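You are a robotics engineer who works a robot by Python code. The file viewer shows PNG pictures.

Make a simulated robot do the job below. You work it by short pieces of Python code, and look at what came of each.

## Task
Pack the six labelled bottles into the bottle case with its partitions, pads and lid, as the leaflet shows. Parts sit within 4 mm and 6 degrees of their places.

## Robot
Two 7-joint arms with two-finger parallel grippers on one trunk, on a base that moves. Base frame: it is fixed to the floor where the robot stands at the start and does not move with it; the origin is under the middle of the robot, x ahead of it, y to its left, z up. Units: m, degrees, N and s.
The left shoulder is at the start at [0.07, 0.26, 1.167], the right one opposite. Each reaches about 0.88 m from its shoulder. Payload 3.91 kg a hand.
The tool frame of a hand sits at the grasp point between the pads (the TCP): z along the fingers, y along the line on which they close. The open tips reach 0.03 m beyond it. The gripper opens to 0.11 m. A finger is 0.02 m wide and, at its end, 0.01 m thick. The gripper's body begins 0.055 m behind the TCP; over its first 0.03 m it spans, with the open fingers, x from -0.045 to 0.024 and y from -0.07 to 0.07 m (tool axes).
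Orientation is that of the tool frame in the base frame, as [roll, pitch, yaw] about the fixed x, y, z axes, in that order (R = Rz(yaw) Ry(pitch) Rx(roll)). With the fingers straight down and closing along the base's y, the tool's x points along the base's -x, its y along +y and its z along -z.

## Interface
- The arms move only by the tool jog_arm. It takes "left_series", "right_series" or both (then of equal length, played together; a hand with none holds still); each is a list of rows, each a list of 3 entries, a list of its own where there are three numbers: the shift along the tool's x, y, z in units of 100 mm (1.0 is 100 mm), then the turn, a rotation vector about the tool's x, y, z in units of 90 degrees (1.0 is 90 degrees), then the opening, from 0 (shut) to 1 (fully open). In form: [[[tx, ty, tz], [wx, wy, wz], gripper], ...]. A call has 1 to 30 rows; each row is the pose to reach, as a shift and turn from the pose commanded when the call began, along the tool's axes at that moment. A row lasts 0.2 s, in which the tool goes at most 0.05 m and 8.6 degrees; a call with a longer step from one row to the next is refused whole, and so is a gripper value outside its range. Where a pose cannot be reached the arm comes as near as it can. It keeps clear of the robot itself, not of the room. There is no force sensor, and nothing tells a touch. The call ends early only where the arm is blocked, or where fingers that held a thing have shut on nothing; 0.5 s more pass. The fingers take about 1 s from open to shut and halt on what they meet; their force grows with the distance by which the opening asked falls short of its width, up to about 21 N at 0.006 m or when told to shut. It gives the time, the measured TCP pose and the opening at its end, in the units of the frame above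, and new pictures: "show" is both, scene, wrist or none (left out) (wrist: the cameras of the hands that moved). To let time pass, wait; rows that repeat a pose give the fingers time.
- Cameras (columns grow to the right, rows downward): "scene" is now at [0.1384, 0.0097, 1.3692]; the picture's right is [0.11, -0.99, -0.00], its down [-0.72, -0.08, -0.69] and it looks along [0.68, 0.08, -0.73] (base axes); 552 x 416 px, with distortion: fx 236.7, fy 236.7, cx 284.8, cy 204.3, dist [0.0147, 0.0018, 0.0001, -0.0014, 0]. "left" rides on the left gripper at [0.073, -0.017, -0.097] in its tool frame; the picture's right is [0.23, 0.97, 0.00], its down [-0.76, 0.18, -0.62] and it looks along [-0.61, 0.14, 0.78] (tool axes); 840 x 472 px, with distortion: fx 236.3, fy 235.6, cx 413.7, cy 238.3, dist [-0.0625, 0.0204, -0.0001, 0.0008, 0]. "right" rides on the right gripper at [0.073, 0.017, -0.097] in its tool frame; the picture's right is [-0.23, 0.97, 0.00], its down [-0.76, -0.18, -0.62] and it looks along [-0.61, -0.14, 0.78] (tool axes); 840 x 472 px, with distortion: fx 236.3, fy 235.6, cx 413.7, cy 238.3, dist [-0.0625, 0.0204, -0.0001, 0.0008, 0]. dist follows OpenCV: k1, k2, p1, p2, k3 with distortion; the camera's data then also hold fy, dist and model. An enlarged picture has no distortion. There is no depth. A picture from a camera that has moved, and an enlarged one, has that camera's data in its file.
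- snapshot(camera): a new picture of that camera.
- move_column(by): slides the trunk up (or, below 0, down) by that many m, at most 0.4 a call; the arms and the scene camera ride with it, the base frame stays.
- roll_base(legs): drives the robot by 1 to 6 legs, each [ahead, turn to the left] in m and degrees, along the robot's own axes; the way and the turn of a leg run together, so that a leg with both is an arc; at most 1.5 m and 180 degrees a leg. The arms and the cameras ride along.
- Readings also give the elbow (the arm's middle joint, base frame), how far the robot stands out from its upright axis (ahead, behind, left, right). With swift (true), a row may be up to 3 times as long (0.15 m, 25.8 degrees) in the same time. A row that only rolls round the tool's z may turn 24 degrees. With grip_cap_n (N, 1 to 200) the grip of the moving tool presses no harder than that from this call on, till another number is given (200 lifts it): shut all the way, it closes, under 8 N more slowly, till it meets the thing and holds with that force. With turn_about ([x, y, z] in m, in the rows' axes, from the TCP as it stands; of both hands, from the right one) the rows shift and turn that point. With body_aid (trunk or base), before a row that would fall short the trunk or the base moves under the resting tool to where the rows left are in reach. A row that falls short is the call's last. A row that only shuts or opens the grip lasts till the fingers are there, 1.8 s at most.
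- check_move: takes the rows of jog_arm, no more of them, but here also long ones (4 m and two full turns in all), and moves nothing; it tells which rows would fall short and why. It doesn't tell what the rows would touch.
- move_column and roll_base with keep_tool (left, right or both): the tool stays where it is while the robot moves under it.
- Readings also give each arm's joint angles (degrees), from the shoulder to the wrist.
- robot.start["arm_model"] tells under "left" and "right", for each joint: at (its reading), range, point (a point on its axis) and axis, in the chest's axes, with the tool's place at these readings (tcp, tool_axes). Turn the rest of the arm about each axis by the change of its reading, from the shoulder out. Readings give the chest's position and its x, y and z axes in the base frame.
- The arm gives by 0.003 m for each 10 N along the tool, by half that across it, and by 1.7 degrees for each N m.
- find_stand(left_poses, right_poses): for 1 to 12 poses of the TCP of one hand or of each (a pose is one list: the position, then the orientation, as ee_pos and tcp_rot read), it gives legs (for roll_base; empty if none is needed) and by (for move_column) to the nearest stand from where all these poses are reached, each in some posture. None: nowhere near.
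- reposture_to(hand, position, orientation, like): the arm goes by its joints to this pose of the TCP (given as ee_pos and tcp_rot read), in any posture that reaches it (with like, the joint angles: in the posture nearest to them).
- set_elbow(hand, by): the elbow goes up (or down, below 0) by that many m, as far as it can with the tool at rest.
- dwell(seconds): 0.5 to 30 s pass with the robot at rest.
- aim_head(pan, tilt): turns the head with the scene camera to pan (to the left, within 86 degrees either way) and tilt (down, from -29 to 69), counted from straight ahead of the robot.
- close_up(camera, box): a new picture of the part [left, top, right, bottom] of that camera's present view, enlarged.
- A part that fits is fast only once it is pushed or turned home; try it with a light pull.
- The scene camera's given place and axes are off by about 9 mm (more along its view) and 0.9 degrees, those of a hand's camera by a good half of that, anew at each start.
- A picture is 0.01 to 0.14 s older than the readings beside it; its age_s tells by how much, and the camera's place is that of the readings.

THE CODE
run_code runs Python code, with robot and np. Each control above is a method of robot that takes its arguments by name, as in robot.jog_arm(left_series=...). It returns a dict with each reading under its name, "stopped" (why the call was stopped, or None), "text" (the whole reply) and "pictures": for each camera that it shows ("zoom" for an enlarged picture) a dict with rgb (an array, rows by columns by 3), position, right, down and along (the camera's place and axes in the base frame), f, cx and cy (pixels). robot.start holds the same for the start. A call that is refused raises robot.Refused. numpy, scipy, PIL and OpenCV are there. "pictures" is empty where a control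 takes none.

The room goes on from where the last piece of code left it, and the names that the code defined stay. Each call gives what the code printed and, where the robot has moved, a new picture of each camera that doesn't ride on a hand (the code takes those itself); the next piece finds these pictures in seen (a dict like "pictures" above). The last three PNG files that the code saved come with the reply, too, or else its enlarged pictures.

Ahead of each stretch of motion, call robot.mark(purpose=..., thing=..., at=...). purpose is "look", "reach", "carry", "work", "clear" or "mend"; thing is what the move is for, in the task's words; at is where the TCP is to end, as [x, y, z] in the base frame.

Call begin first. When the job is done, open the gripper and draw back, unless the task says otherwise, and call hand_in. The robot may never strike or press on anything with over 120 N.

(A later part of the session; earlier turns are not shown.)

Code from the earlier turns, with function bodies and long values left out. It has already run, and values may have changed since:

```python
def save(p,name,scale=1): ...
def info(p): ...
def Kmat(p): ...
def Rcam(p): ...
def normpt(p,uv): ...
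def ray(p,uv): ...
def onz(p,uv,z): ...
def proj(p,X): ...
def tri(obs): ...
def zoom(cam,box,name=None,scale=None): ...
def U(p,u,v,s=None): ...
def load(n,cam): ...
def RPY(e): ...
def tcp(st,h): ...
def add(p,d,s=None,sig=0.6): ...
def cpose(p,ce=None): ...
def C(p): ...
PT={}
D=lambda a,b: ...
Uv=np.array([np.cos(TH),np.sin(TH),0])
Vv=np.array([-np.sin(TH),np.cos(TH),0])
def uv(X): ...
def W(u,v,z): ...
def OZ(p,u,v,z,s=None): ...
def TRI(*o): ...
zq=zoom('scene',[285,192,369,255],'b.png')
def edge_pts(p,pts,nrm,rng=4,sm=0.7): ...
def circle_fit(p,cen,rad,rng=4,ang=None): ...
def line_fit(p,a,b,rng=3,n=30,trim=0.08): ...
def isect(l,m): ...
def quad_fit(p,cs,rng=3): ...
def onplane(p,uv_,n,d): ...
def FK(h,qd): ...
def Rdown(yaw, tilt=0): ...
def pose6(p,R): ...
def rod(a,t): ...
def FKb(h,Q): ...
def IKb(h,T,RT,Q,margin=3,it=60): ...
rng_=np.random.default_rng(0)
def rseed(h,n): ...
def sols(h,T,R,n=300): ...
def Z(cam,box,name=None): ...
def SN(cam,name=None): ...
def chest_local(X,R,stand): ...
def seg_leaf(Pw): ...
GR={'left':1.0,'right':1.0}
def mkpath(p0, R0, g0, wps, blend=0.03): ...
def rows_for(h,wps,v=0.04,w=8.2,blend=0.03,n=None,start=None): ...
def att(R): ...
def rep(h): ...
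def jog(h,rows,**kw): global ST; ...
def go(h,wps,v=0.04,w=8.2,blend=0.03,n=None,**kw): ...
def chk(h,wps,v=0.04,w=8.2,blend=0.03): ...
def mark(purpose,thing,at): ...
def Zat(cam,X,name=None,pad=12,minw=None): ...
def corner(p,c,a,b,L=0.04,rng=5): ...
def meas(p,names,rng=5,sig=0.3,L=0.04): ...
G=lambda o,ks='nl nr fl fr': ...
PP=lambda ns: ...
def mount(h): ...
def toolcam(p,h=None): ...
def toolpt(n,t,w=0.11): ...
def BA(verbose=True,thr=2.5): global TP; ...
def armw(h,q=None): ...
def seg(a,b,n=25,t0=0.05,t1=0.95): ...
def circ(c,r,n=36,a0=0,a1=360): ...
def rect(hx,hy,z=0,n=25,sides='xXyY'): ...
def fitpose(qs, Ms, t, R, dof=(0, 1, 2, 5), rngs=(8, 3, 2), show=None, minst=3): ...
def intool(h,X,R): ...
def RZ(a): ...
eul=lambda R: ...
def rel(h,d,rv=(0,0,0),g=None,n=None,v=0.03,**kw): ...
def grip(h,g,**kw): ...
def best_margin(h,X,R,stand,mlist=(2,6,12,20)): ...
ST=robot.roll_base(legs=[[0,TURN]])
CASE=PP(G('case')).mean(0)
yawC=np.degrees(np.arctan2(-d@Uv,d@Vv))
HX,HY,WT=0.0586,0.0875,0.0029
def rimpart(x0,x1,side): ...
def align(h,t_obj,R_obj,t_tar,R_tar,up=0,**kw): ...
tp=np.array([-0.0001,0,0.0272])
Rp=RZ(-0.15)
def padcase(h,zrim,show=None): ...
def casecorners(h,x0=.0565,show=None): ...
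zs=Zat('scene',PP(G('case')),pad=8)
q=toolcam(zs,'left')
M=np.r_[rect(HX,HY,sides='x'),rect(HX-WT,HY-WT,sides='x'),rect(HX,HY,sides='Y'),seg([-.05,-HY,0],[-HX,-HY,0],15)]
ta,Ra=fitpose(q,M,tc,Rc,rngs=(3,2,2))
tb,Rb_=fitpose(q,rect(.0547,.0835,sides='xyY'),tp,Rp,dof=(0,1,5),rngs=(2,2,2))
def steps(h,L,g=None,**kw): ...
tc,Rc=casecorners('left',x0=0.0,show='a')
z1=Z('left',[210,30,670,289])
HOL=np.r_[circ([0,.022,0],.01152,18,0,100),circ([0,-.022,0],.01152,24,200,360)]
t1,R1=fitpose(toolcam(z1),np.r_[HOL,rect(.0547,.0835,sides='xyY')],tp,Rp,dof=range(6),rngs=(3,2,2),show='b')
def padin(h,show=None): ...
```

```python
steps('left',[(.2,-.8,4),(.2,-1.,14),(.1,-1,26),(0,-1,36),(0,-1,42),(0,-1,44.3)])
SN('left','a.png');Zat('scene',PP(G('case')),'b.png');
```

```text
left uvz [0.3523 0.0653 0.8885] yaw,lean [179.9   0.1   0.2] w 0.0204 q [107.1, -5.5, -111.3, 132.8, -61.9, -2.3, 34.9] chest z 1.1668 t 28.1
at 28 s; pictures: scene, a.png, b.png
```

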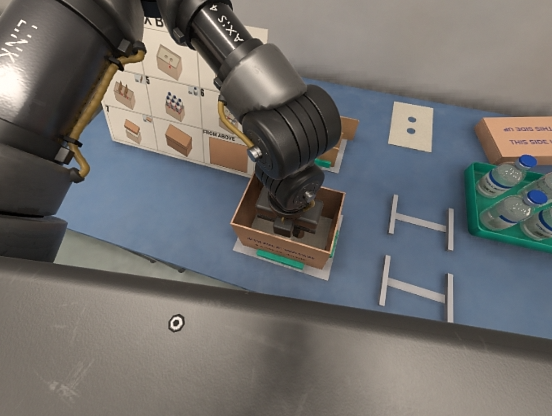

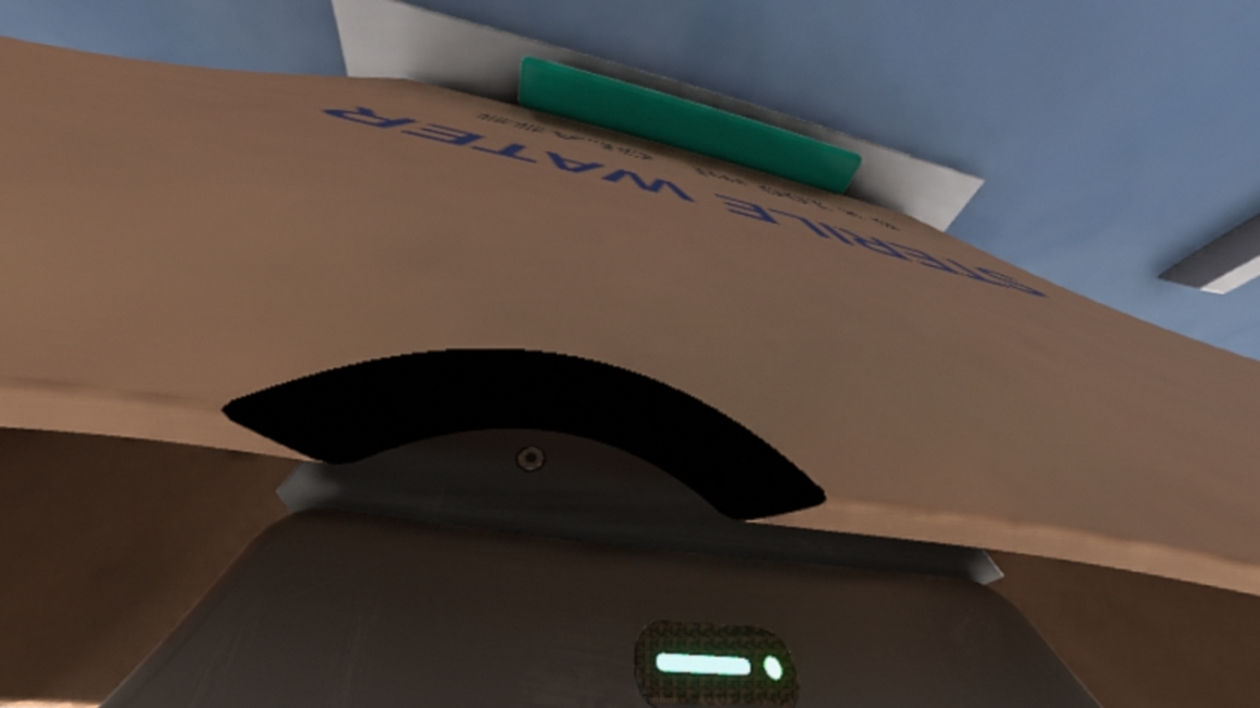

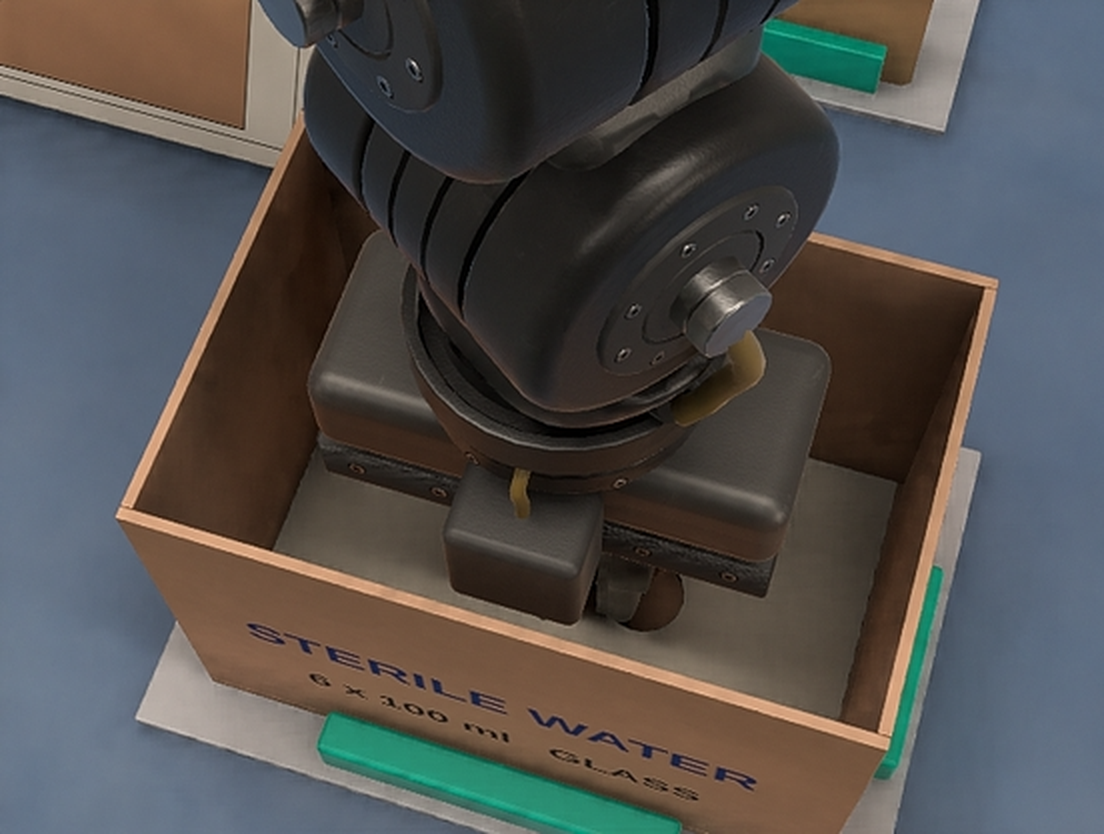

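```python
mark('clear','bottom pad',CASE*[1,1,0]+[0,0,1.03])
g=0.030/0.11
steps('left',[(0,0,0.8,0,0,0,0),(0,0,0.8,0,0,0,g)])
LONG=(PT['Ll']+PT['Lr'])/2;print(uv(LONG))
mark('reach','long partition',LONG*[1,1,0]+[0,0,0.93])
wp=[(CASE*[1,1,0]+[0,0,1.04],Rdown(180)),(W(.52,.064,1.04),Rdown(125)),(LONG*[1,1,0]+[0,0,0.975],Rdown(90))]
t=robot.check_move(left_series=rows_for('left',wp))['text'];print(t)
if 'short' not in t and ST['left_gripper_width']>0.026:
    go('left',wp)
    SN('left','a.png');zs=Zat('scene',PP(G('case')))
    t,R=fitpose(C(zs),np.r_[circ([0,.022,0],.01152),circ([0,-.022,0],.01152),seg([.0547,-.08,0],[.0547,.08,0]),seg([0,.0835,0],[.054,.0835,0]),seg([0,-.0835,0],[.054,-.0835,0])],CASE*[1,1,0]+[0,0,.86],Rdown(180+yawC),show='b');print(uv(t),att(R))
```

```text
left uvz [0.3534 0.0651 0.888 ] yaw,lean [179.7   0.1   0.1] w 0.0303 q [107.1, -5.5, -111.3, 132.9, -61.9, -2.3, 34.8] chest z 1.1668 t 28.9 
[0.652  0.0643 0.9246]
every row is in reach
left uvz [0.6511 0.0641 0.9726] yaw,lean [90.1 -0.3 -0.1] w 0.0304 q [112.6, -13.7, -128.5, 60.2, -60.7, 40.5, -112.6] chest z 1.1668 t 33.0 
  inliers 146 / 147 rms 0.2
[0.3522 0.0648 0.8607] [179.8043   0.       0.    ]
at 33 s; pictures: scene, a.png, b.png
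```

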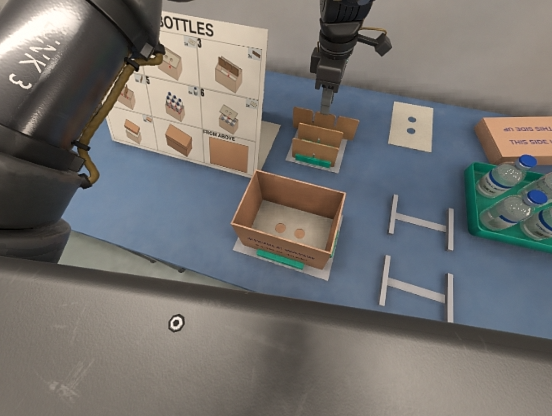

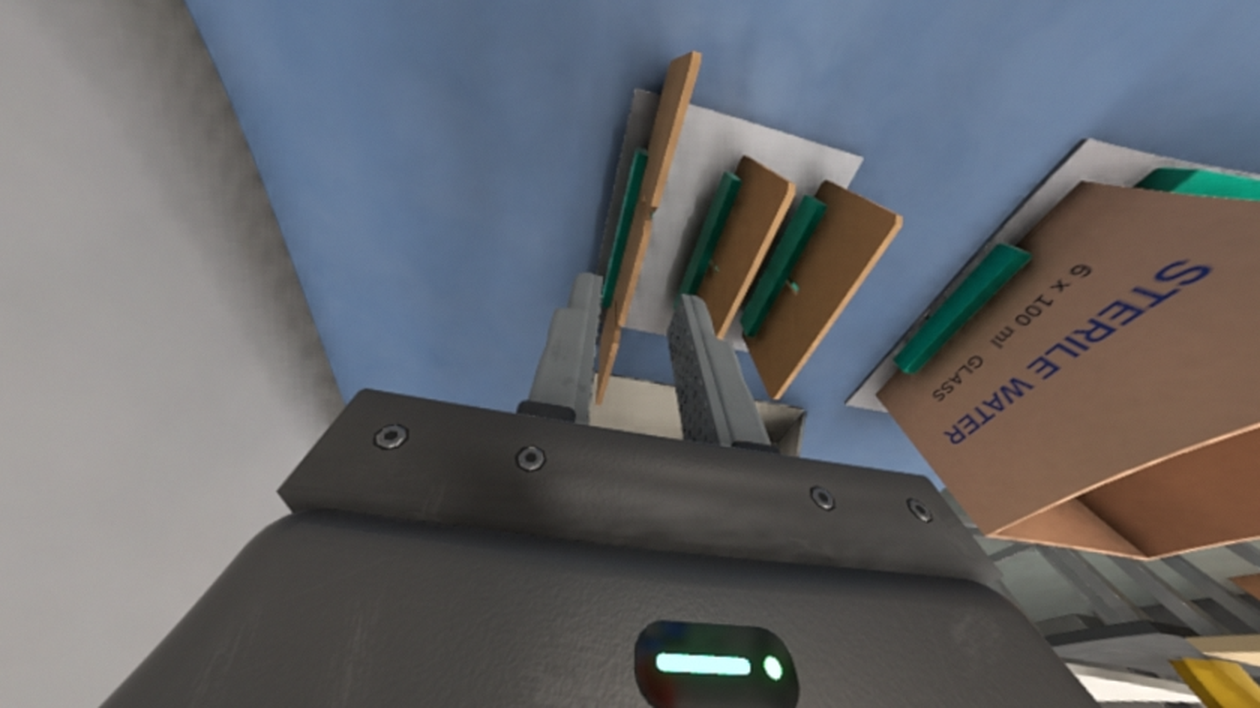

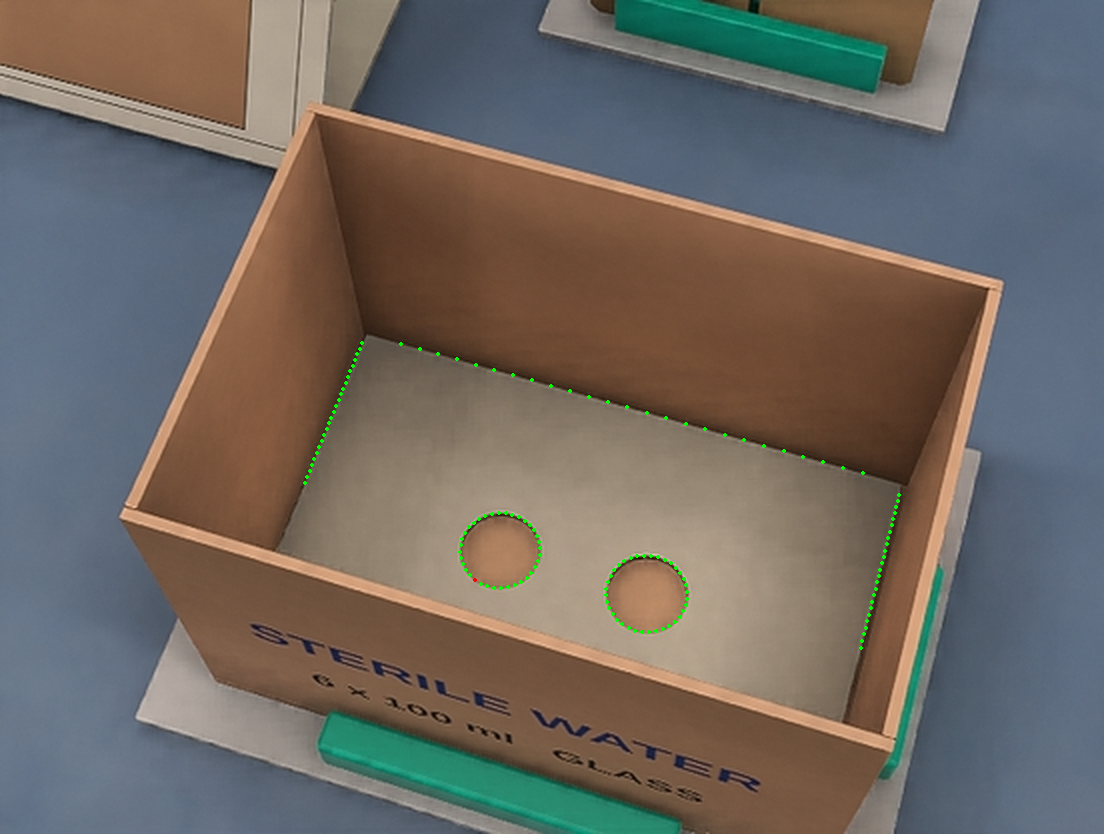

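```python
for x in [(162,98),(157,303),(171,316),(926,250),(874,454),(860,462),(391,157),(411,160),(385,254),(402,257),(650,208),(672,211),(638,305),(657,308),(175,91),(913,238)]: print(x,uv(onplane(C(zq),U(zq,*x)[1],Uv,0.652-0.0017)))
for x in [(161,441),(157,645),(718,568),(673,769),(659,775),(412,605),(429,608),(175,431)]: print(x,uv(onplane(C(zq),U(zq,*x)[1],Uv,0.552-0.0017)))
z1=Z('left',[330,20,610,177],'a.png');z2=Z('left',[370,20,510,99],'b.png')
zs=Zat('scene',[W(.55,.15,.85),W(.55,-.02,.85),W(.65,.15,.99),W(.65,-.02,.99)],'c.png',pad=3)
```

```text
(162, 98) [0.6503 0.148  0.9221]
(157, 303) [0.6503 0.148  0.8573]
(171, 316) [0.6503 0.1445 0.8539]
(926, 250) [ 0.6503 -0.0199  0.922 ]
(874, 454) [ 0.6503 -0.0198  0.8582]
(860, 462) [ 0.6503 -0.0173  0.8548]
(391, 157) [0.6503 0.0953 0.9181]
(411, 160) [0.6503 0.0908 0.9184]
(385, 254) [0.6503 0.0946 0.8885]
(402, 257) [0.6503 0.0907 0.8887]
(650, 208) [0.6503 0.038  0.9183]
(672, 211) [0.6503 0.0333 0.9187]
(638, 305) [0.6503 0.0371 0.8889]
(657, 308) [0.6503 0.0329 0.8892]
(175, 91) [0.6503 0.145  0.9249]
(913, 238) [ 0.6503 -0.0167  0.9246]
(161, 441) [0.5503 0.1198 0.9215]
(157, 645) [0.5503 0.1195 0.8575]
(718, 568) [0.5503 0.009  0.9212]
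(673, 769) [0.5503 0.0095 0.8578]
(659, 775) [0.5503 0.012  0.8548]
(412, 605) [0.5503 0.0664 0.8897]
(429, 608) [0.5503 0.0629 0.89  ]
(175, 431) [0.5503 0.117  0.9253]
at 33 s; pictures: a.png, b.png, c.png
```

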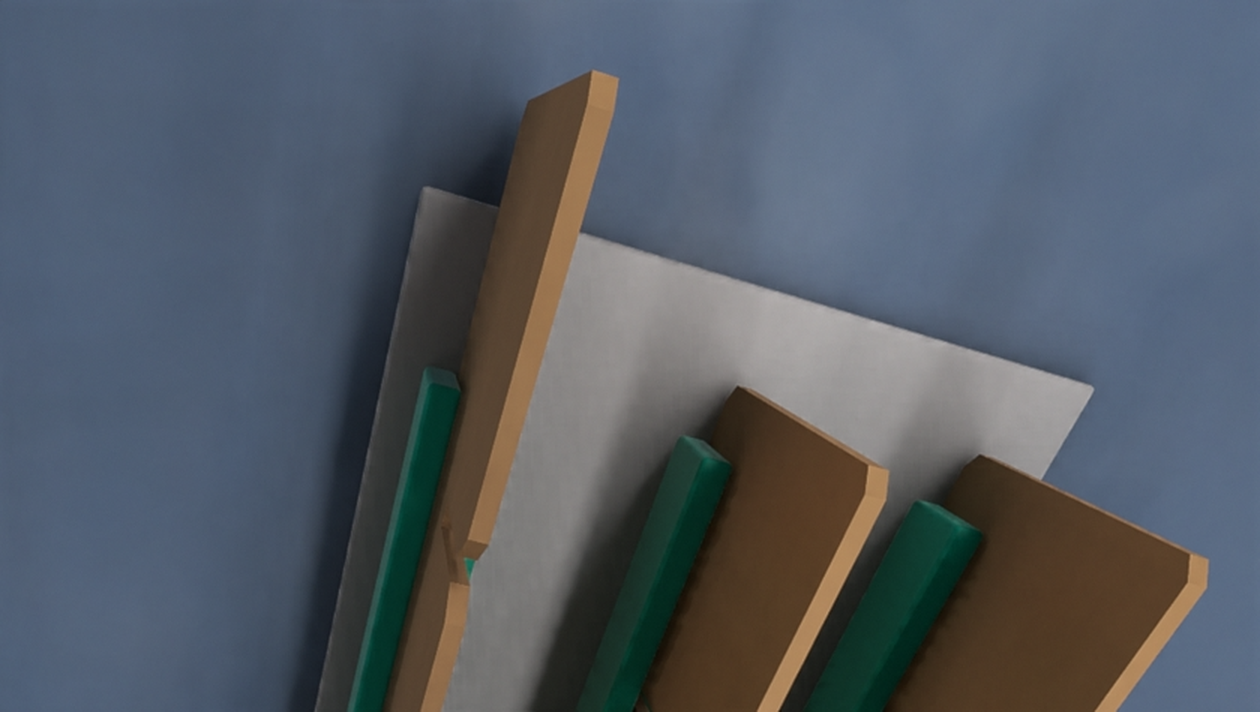

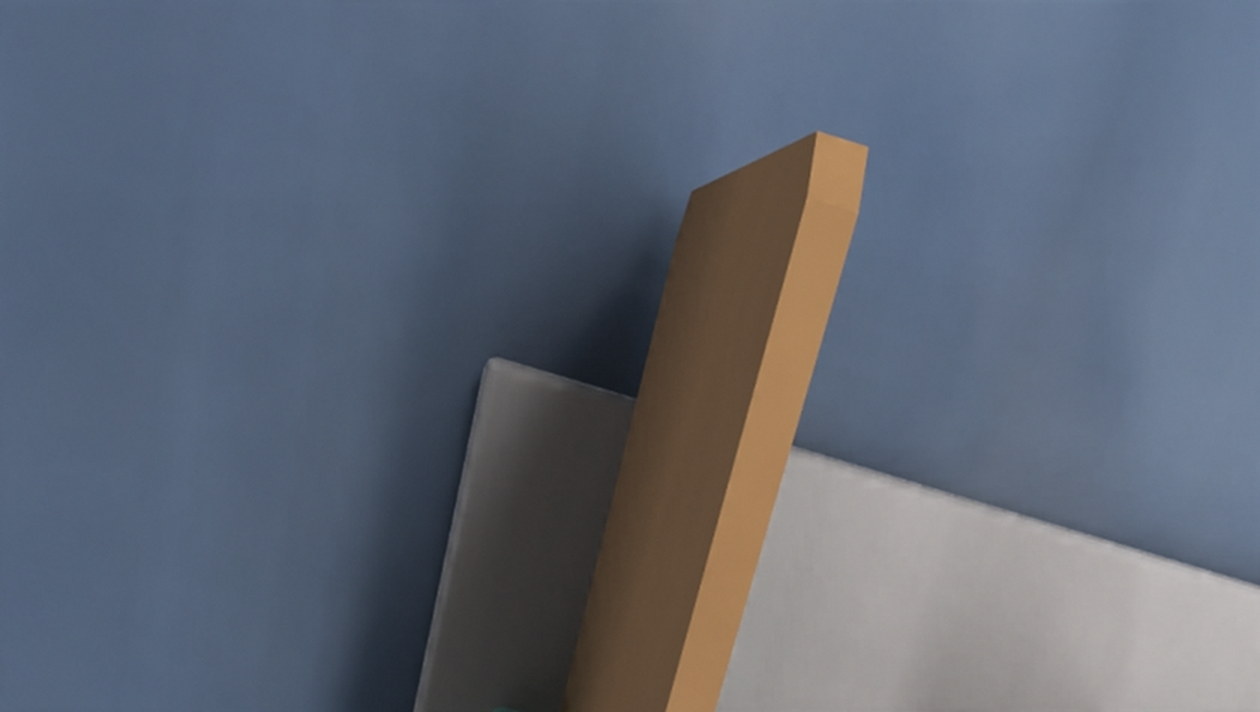

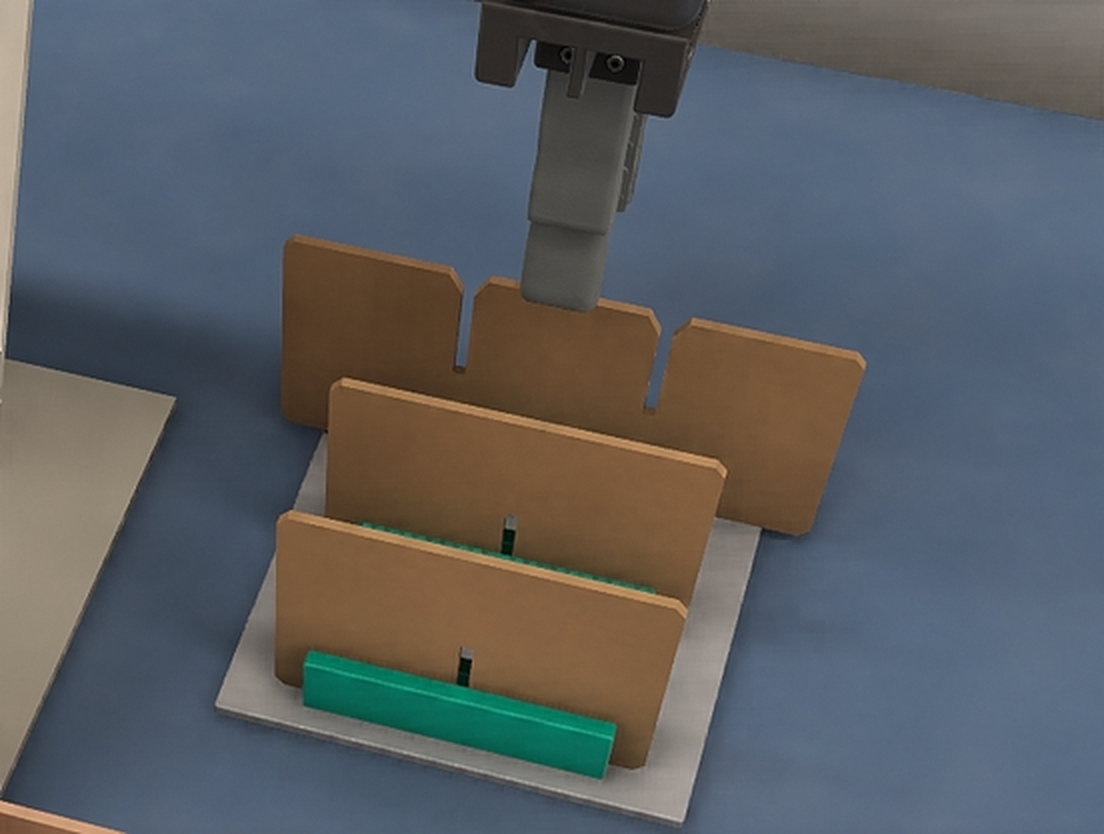

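```python
print([uv(OZ(z2,*x,0.9217)) for x in [(817,131),(868,147)]])
PTH=0.0033
def partM(L,view,bottom=False,long=True):
    a=L/2;h=PTH/2;M=[]
    tops=[(-a+.003,-.0345),(-.023,.023),(.0345,a-.003)] if long else [(-a+.003,-.012),(.012,a-.003)]
    if view=='hand':
        for x0,x1 in tops:
            for y in (h,-h): M.append(seg([x0,y,0],[x1,y,0],14))
        M.append(seg([a,-h,.003],[a,h,.003],8,.25,.75));M.append(seg([a,-h,.003],[a,-h,.067],20))
        if bottom: M.append(seg([.01,-h,.07],[a-.003,-h,.07],20))
    else:
        s=1 if view=='+' else -1
        for x0,x1 in tops:
            for y in (h,-h): M.append(seg([x0,y,0],[x1,y,0],10))
        for x in (a,-a): M.append(seg([x,s*h,.003],[x,s*h,.067],20))
        if long:
            for x in (.0308,.0266,-.0308,-.0266): M.append(seg([x,s*h,.008],[x,s*h,.03],6))
        if bottom: M.append(seg([-a+.003,s*h,.07],[a-.003,s*h,.07],30))
    return np.concatenate(M)
t,R=intool('left',LONG,Rdown(90));print(t,eul(R))
t1,R1=fitpose(toolcam(z1),partM(.168,'hand'),t,R,dof=(0,1,5),rngs=(4,2,2),show='a',minst=1.5);print(t1,eul(R1))
t2,R2=fitpose(toolcam(zs,'left'),partM(.168,'+'),t,R,dof=(0,2,5),rngs=(2,2,2),show='b');print(t2,eul(R2))
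```

```text
[array([ 0.6532, -0.0202,  0.9217]), array([ 0.6501, -0.0202,  0.9217])]
[-0.0004 -0.0011  0.048 ] [ 0.3 -0.1  0.1]
  inliers 46 / 64 rms 0.18
[ 0.0003 -0.0012  0.048 ] [ 0.3  -0.1   0.05]
  inliers 104 / 120 rms 0.18
[-0.0005 -0.0011  0.0483] [ 0.3  -0.1   0.25]
at 33 s; pictures: a.png, b.png
```

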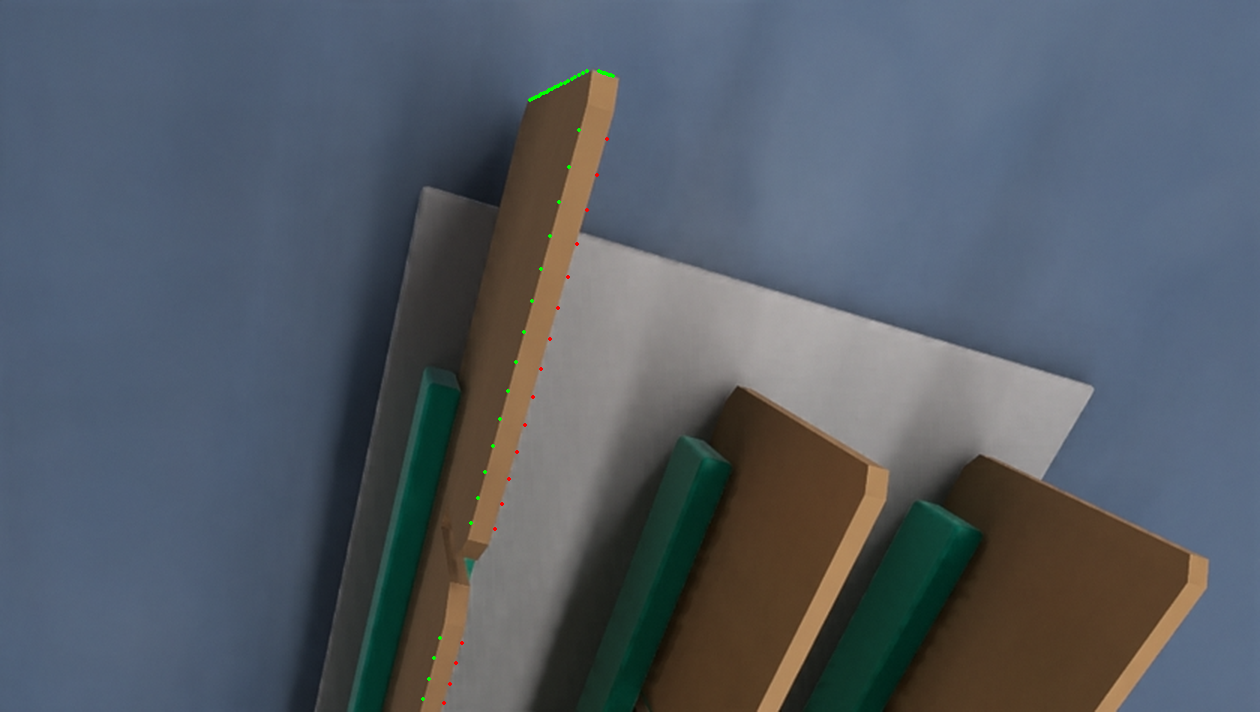

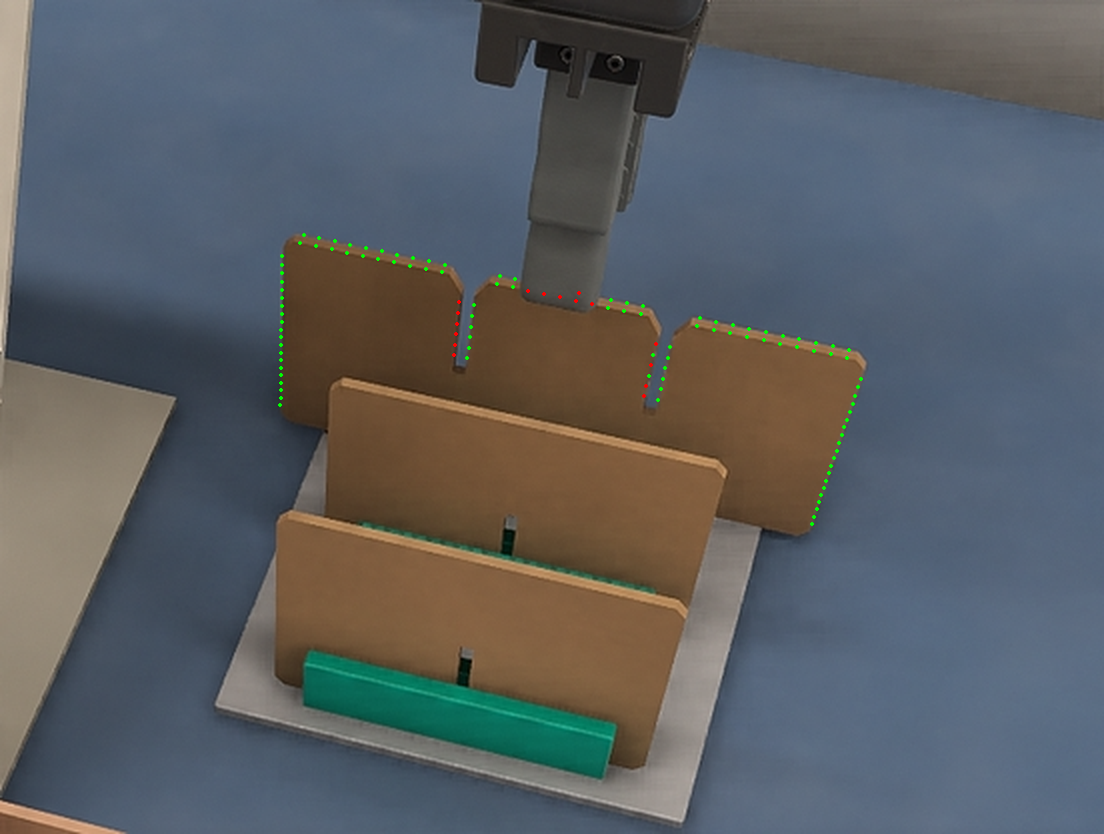

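```python
PTH=0.003
rel('left',[0,-0.0013,0.043],[0.15,-0.05,0.05],g=0.014/0.11,v=0.02)
z1=Z('left',[300,0,700,225]);t,R=intool('left',LONG,Rdown(90));print(t,eul(R))
t1,R1=fitpose(toolcam(z1),partM(.168,'hand'),t,R,dof=(0,1,5),rngs=(6,2,2),show='a',minst=1.5);print(t1,eul(R1))
```

```text
left uvz [0.6527 0.0652 0.9298] yaw,lean [90.1 -0.3 -0. ] w 0.0143 q [108.2, -13.9, -129.6, 59.8, -58.6, 36.8, -111.8] chest z 1.1667 t 34.7 
[0.0009 0.0007 0.0052] [ 0.3 -0.   0.1]
  inliers 68 / 68 rms 0.19
[0.0011 0.0006 0.0052] [ 0.3  -0.    0.06]
at 35 s; pictures: scene, a.png
```

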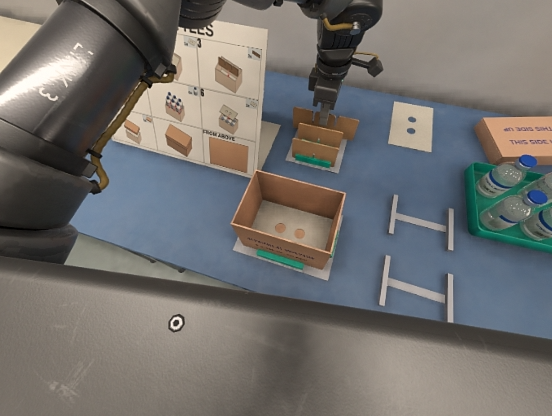

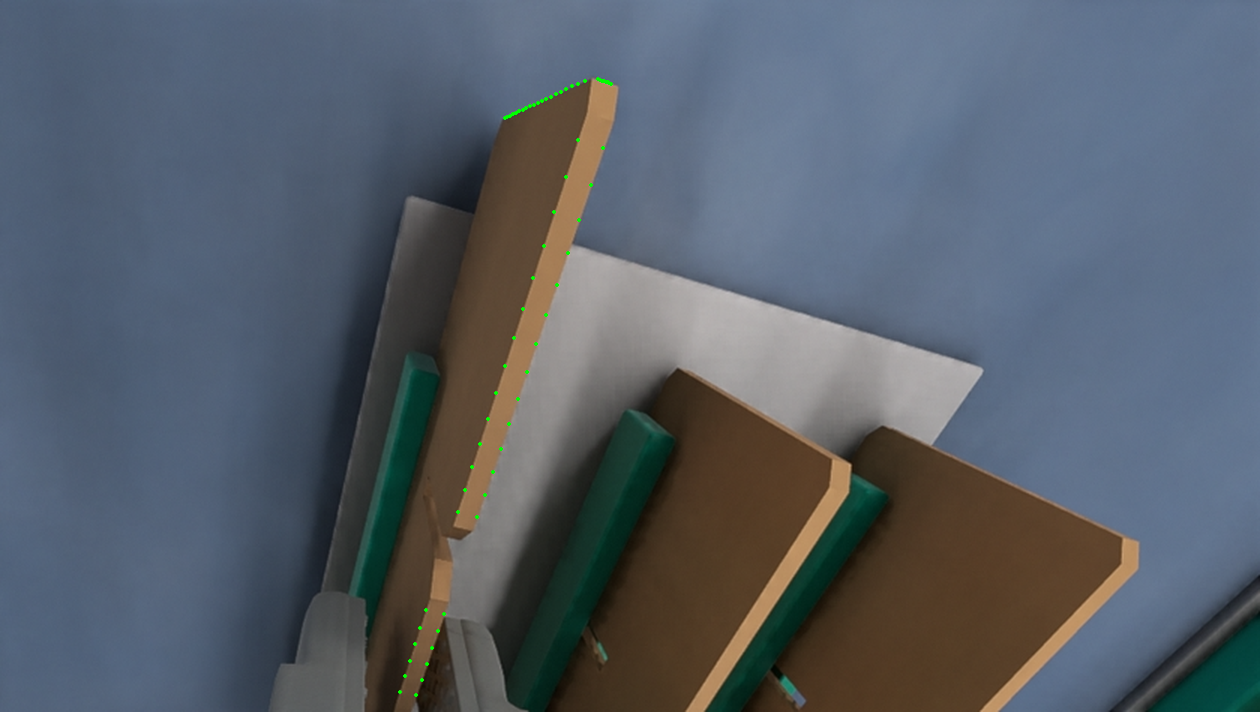

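```python
steps('left',[(0,0.4,0,0,0,0,GR['left']),(0,0.4,0,0,0,0,0)],grip_cap_n=200)
mark('carry','long partition',CASE*[1,1,0]+[0,0,0.936])
p,R=tcp(ST,'left')
wp=[(p*[1,1,0]+[0,0,1.04],),(W(.47,.066,1.075),),(CASE*[1,1,0]+Vv*0.001+[0,0,1.064],Rdown(90+yawC))]
t=robot.check_move(left_series=rows_for('left',wp,v=0.035))['text'];print(t)
if 'short' not in t:
    go('left',wp,v=0.035)
    z1=Z('left',[200,0,760,315])
    tP,RP=fitpose(toolcam(z1),partM(.168,'hand',True),[.0011,0,.0052],np.eye(3),dof=(0,1,3,5),rngs=(4,2,2),minst=1.5);print(tP,eul(RP))
    t,R=intool('left',CASE,Rdown(180+yawC));print('readings',t,eul(R))
    RIM=np.r_[rect(HX,HY),rect(HX-WT,HY-WT)]
    tc,Rc=fitpose(toolcam(z1),RIM,t,R,dof=range(6),rngs=(3,2,2),show='a');print(tc,eul(Rc))
    p,R=tcp(ST,'left')
    zs=Zat('scene',np.r_[PP(G('case')),[p+Vv*.085,p-Vv*.085]],pad=6);q=toolcam(zs,'left')
    t2,R2=fitpose(q,partM(.168,'+',True),tP,RP,dof=(0,2,4),rngs=(3,2,2),show='b',minst=1.5);print('scene part',t2,eul(R2))
    t3,R3=fitpose(q,RIM,tc,Rc,rngs=(3,2,2));print('scene case',t3,eul(R3))
```

```text
left uvz [0.6521 0.0649 0.9305] yaw,lean [90.1 -0.3 -0. ] w 0.0018 q [108.3, -13.8, -129.5, 60.1, -58.7, 36.7, -111.7] chest z 1.1667 t 35.6 
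every row is in reach
left uvz [0.3518 0.0669 1.0598] yaw,lean [89.6  0.3 -0. ] w 0.0018 q [126.8, 4.8, -90.7, 133.8, -64.6, 27.1, -55.0] chest z 1.1667 t 39.5 
  inliers 81 / 112 rms 0.19
[ 0.0009 -0.0004  0.0052] [-0.03  0.   -0.03]
readings [0.0017 0.0002 0.0829] [  0.    -0.3  -90.26]
  inliers 124 / 161 rms 0.2
[ 0.001  -0.0008  0.0847] [ -0.16  -3.44 -90.37]
  inliers 96 / 129 rms 0.24
scene part [-0.0002 -0.0004  0.0059] [-0.03 -0.03 -0.03]
  inliers 82 / 143 rms 0.28
scene case [ 0.0027 -0.0005  0.0822] [ -0.18  -3.44 -90.11]
at 39 s; pictures: scene, a.png, b.png
```

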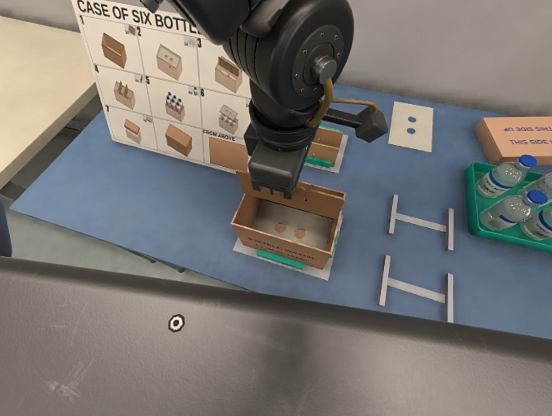

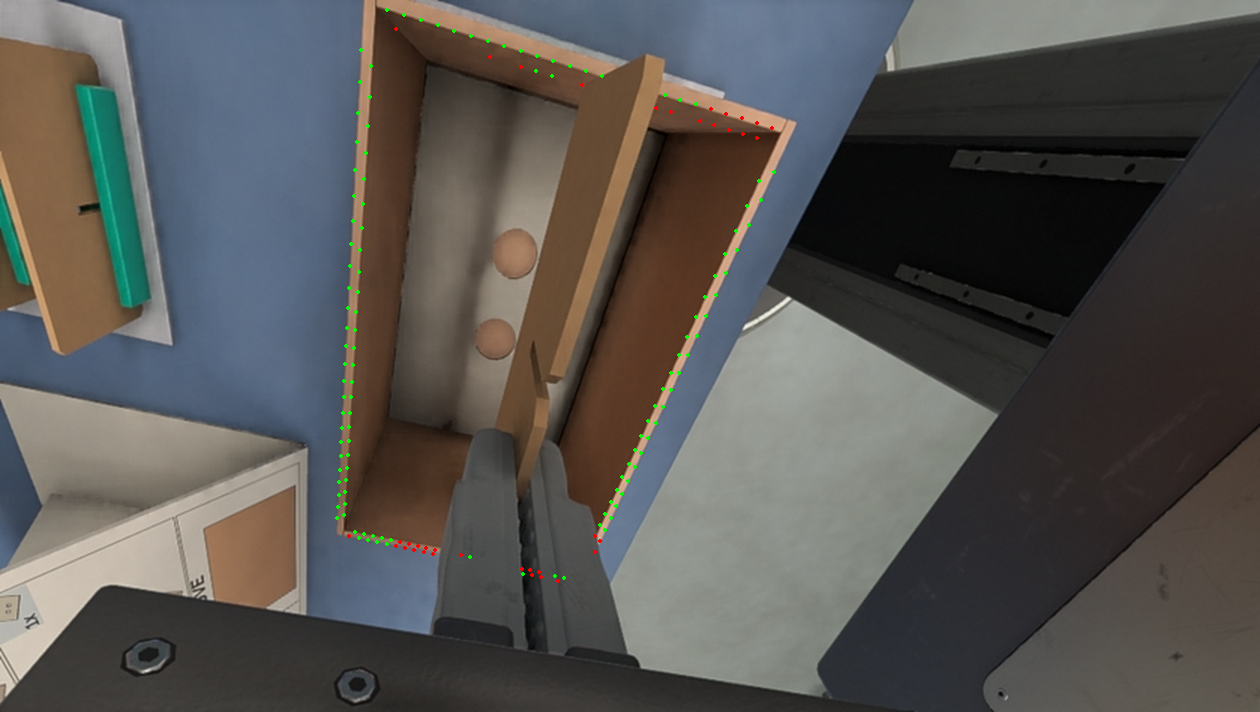

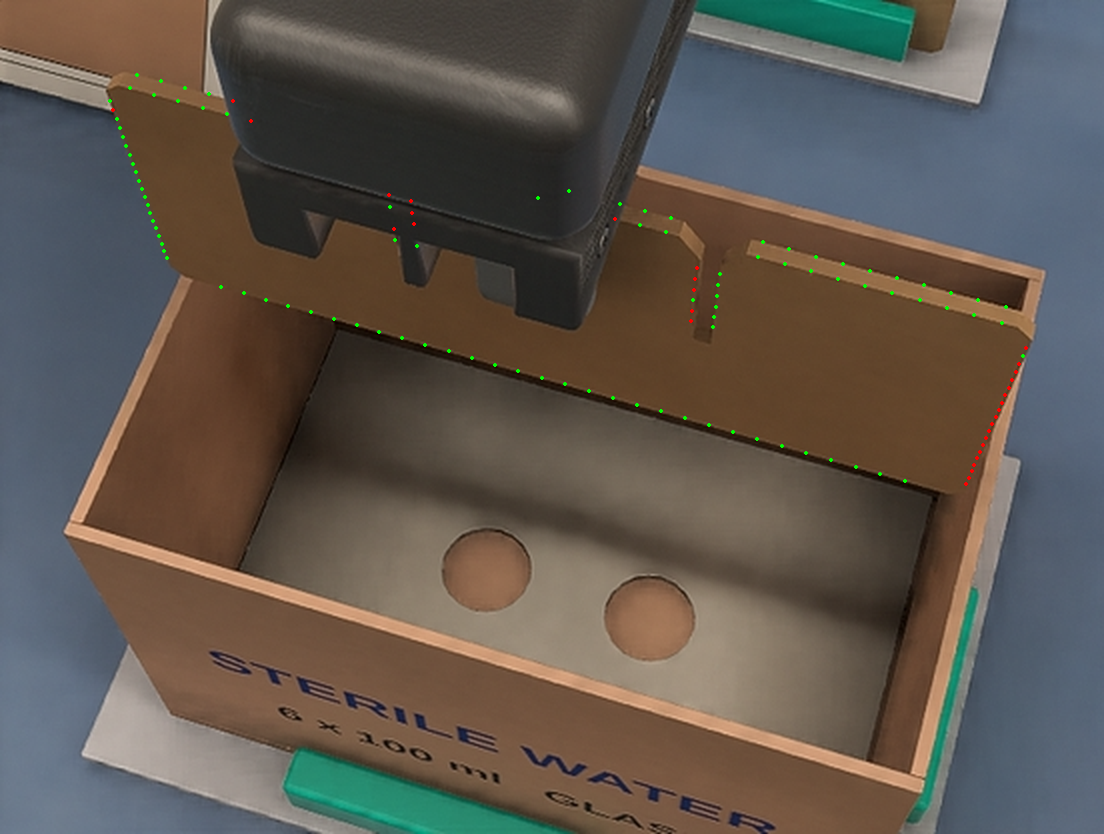

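```python
import io,contextlib,re
def fitbest(qs,Ms,t,R,dof=(0,1,2,5),n=10,sd=0.001,show=None,**kw):
    best=None
    for i in range(n):
        d=np.zeros(3)
        if i: d[[k for k in dof if k<3]]=rng_.normal(0,sd,len([k for k in dof if k<3]))
        b=io.StringIO()
        with contextlib.redirect_stdout(b): r=fitpose(qs,Ms,np.array(t)+R@d,R,dof=dof,rngs=(3,2,2),**kw)
        k=int(b.getvalue().split()[1])
        if best is None or k>best[0]: best=(k,r)
    return fitpose(qs,Ms,*best[1],dof=dof,rngs=(2,),show=show,**kw)
t,R=intool('left',CASE,Rdown(180+yawC));print('readings',t,eul(R))
tc,Rc=fitbest(toolcam(z1),RIM,t,R,show='a');print(tc,eul(Rc))
print([x if i==0 else eul(x) for i,x in enumerate(fitpose(toolcam(z1),RIM,tc,Rc,dof=range(6),rngs=(2,2)))])
tP,RP=fitbest(toolcam(z1),partM(.168,'hand',True),[.0011,0,.0052],np.eye(3),dof=(0,1,3,5),sd=.0005,minst=1.5);print(tP,eul(RP))
t2,R2=fitbest(q,partM(.168,'+',True),tP,RP,dof=(0,1,2,4),minst=1.5);print('scene part',t2,eul(R2))
t3,R3=fitbest(q,RIM,tc,Rc);print('scene case',t3,eul(R3))
```

```text
readings [0.0017 0.0002 0.0829] [  0.    -0.3  -90.26]
  inliers 156 / 169 rms 0.17
[0.0038 0.0001 0.0839] [  0.    -0.3  -90.41]
  inliers 157 / 168 rms 0.12
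[array([ 0.0037, -0.    ,  0.0839]), array([ -0.  ,  -0.71, -90.4 ])]
  inliers 81 / 114 rms 0.19
[ 0.0009 -0.0004  0.0052] [-0.03 -0.   -0.04]
  inliers 106 / 130 rms 0.22
scene part [0.0001 0.     0.0051] [-0.03 -0.04 -0.04]
  inliers 139 / 169 rms 0.28
scene case [0.0027 0.0013 0.0819] [  0.   -0.3 -90.3]
at 39 s; pictures: a.png
```

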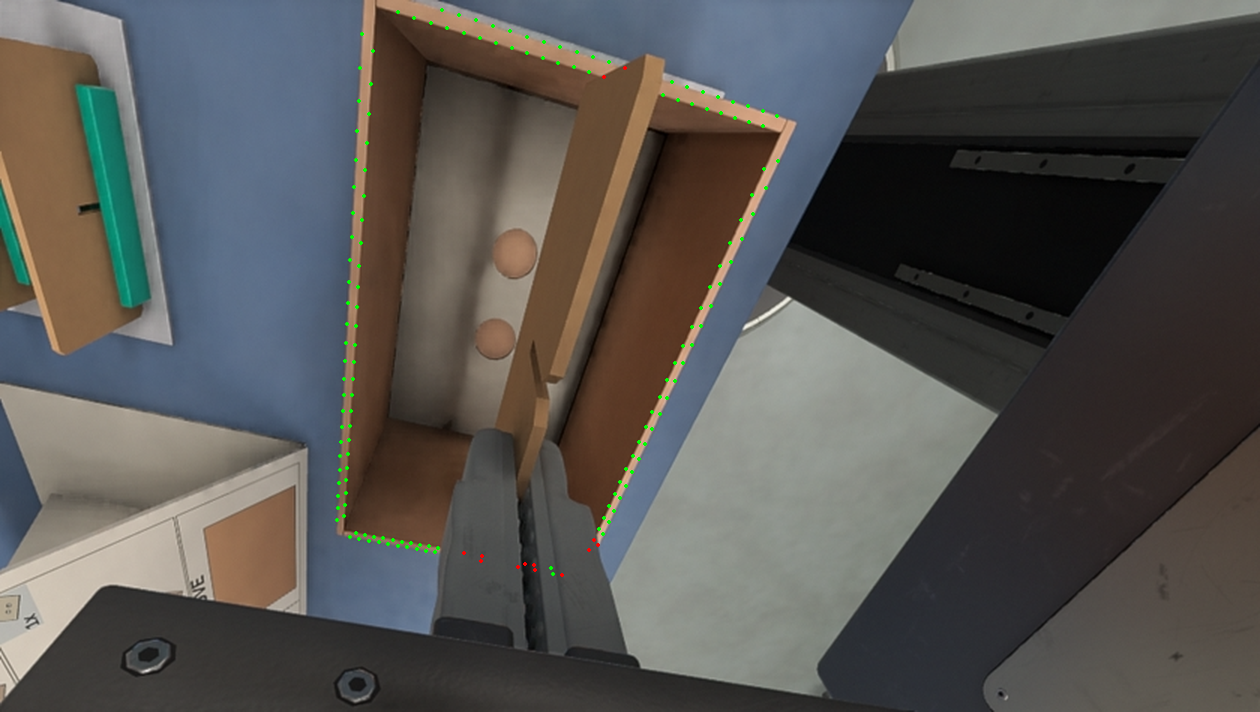

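```python
steps('left',[(1.8,-.4,2,-.3,0,-.2),(2.7,-.6,7,-.45,0,-.35)])
def partcase(L,box=[160,0,780,349],long=True,show='a',M=None):
    global tP,RP,tc,Rc,z1
    z1=Z('left',box);q=toolcam(z1)
    tP,RP=fitbest(q,partM(L,'hand',True,long),tP,RP,dof=(0,1,3,5),sd=.0005,n=4,minst=1.5);print('part',tP,eul(RP))
    t,R=intool('left',CASE,Rdown(180+yawC));print('readings',t,eul(R))
    tc,Rc=fitbest(q,RIM if M is None else M,t,R,n=14);tc,Rc=fitpose(q,RIM if M is None else M,tc,Rc,dof=range(6),rngs=(2,2),show=show);print('case',tc,eul(Rc),'vertical',np.degrees(Rc[:2,2]))
    b=tP+RP[:,2]*0.07;print('partition bottom in case frame',Rc.T@(b-tc),'top',Rc.T@(tP-tc))
partcase(.168)
```

```text
left uvz [0.3523 0.0633 1.0545] yaw,lean [90.  -0.1 -0.1] w 0.0018 q [125.9, 4.1, -91.1, 133.3, -64.5, 26.4, -54.6] chest z 1.1667 t 40.2 
  inliers 90 / 116 rms 0.2
part [ 0.0009 -0.0003  0.0052] [-0.03 -0.   -0.1 ]
readings [-0.0021  0.0001  0.0776] [  0.1    0.1  -89.86]
  inliers 148 / 166 rms 0.15
  inliers 144 / 168 rms 0.15
case [-0.0003 -0.0002  0.0777] [  0.09  -0.13 -89.92] vertical [-0.095   0.1285]
partition bottom in case frame [ 0.0001  0.0012 -0.0025] top [-0.      0.0011 -0.0725]
at 40 s; pictures: scene, a.png
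```

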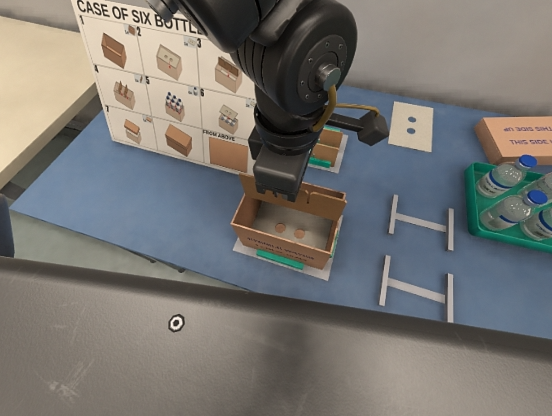

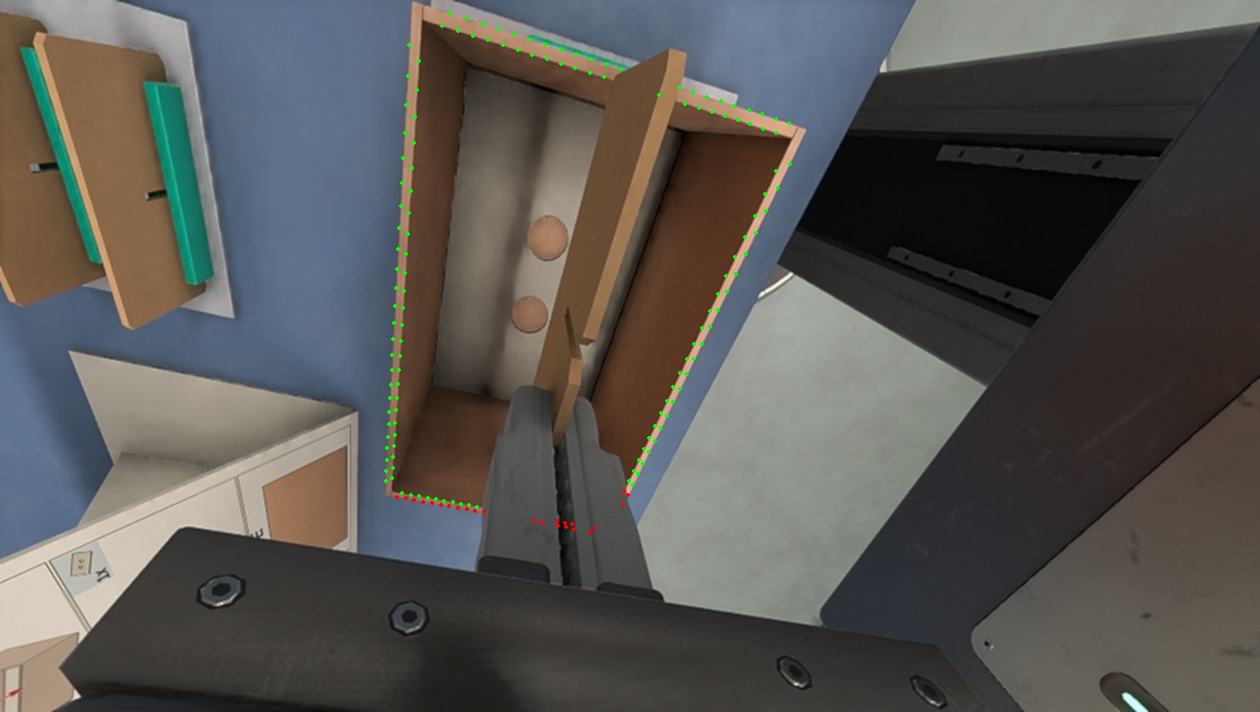

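```python
steps('left',[(-.8,0,1.5),(-.9,0,4.5),(-.9,0,9),(-.9,0,18),(-.9,0,33),(-.95,0,50),(-1,0,66),(-1,0,78),(-1,0,84)])
partcase(.168,[0,0,840,472])
```

```text
left uvz [0.3514 0.0639 0.9708] yaw,lean [90.  -0.1 -0.1] w 0.0018 q [115.9, -0.8, -99.6, 135.5, -64.4, 11.3, -52.9] chest z 1.1675 t 42.4 
  inliers 82 / 122 rms 0.21
part [ 0.0012 -0.0005  0.0052] [-0.07  0.   -0.03]
readings [-0.0013 -0.0007 -0.0061] [  0.1    0.1  -89.86]
  inliers 102 / 118 rms 0.18
  inliers 102 / 121 rms 0.13
case [ 0.0007 -0.0006 -0.0057] [  0.06  -0.5  -89.82] vertical [-0.062   0.5016]
partition bottom in case frame [0.0006 0.0005 0.0809] top [0.     0.0004 0.0109]
at 42 s; pictures: scene, a.png
```

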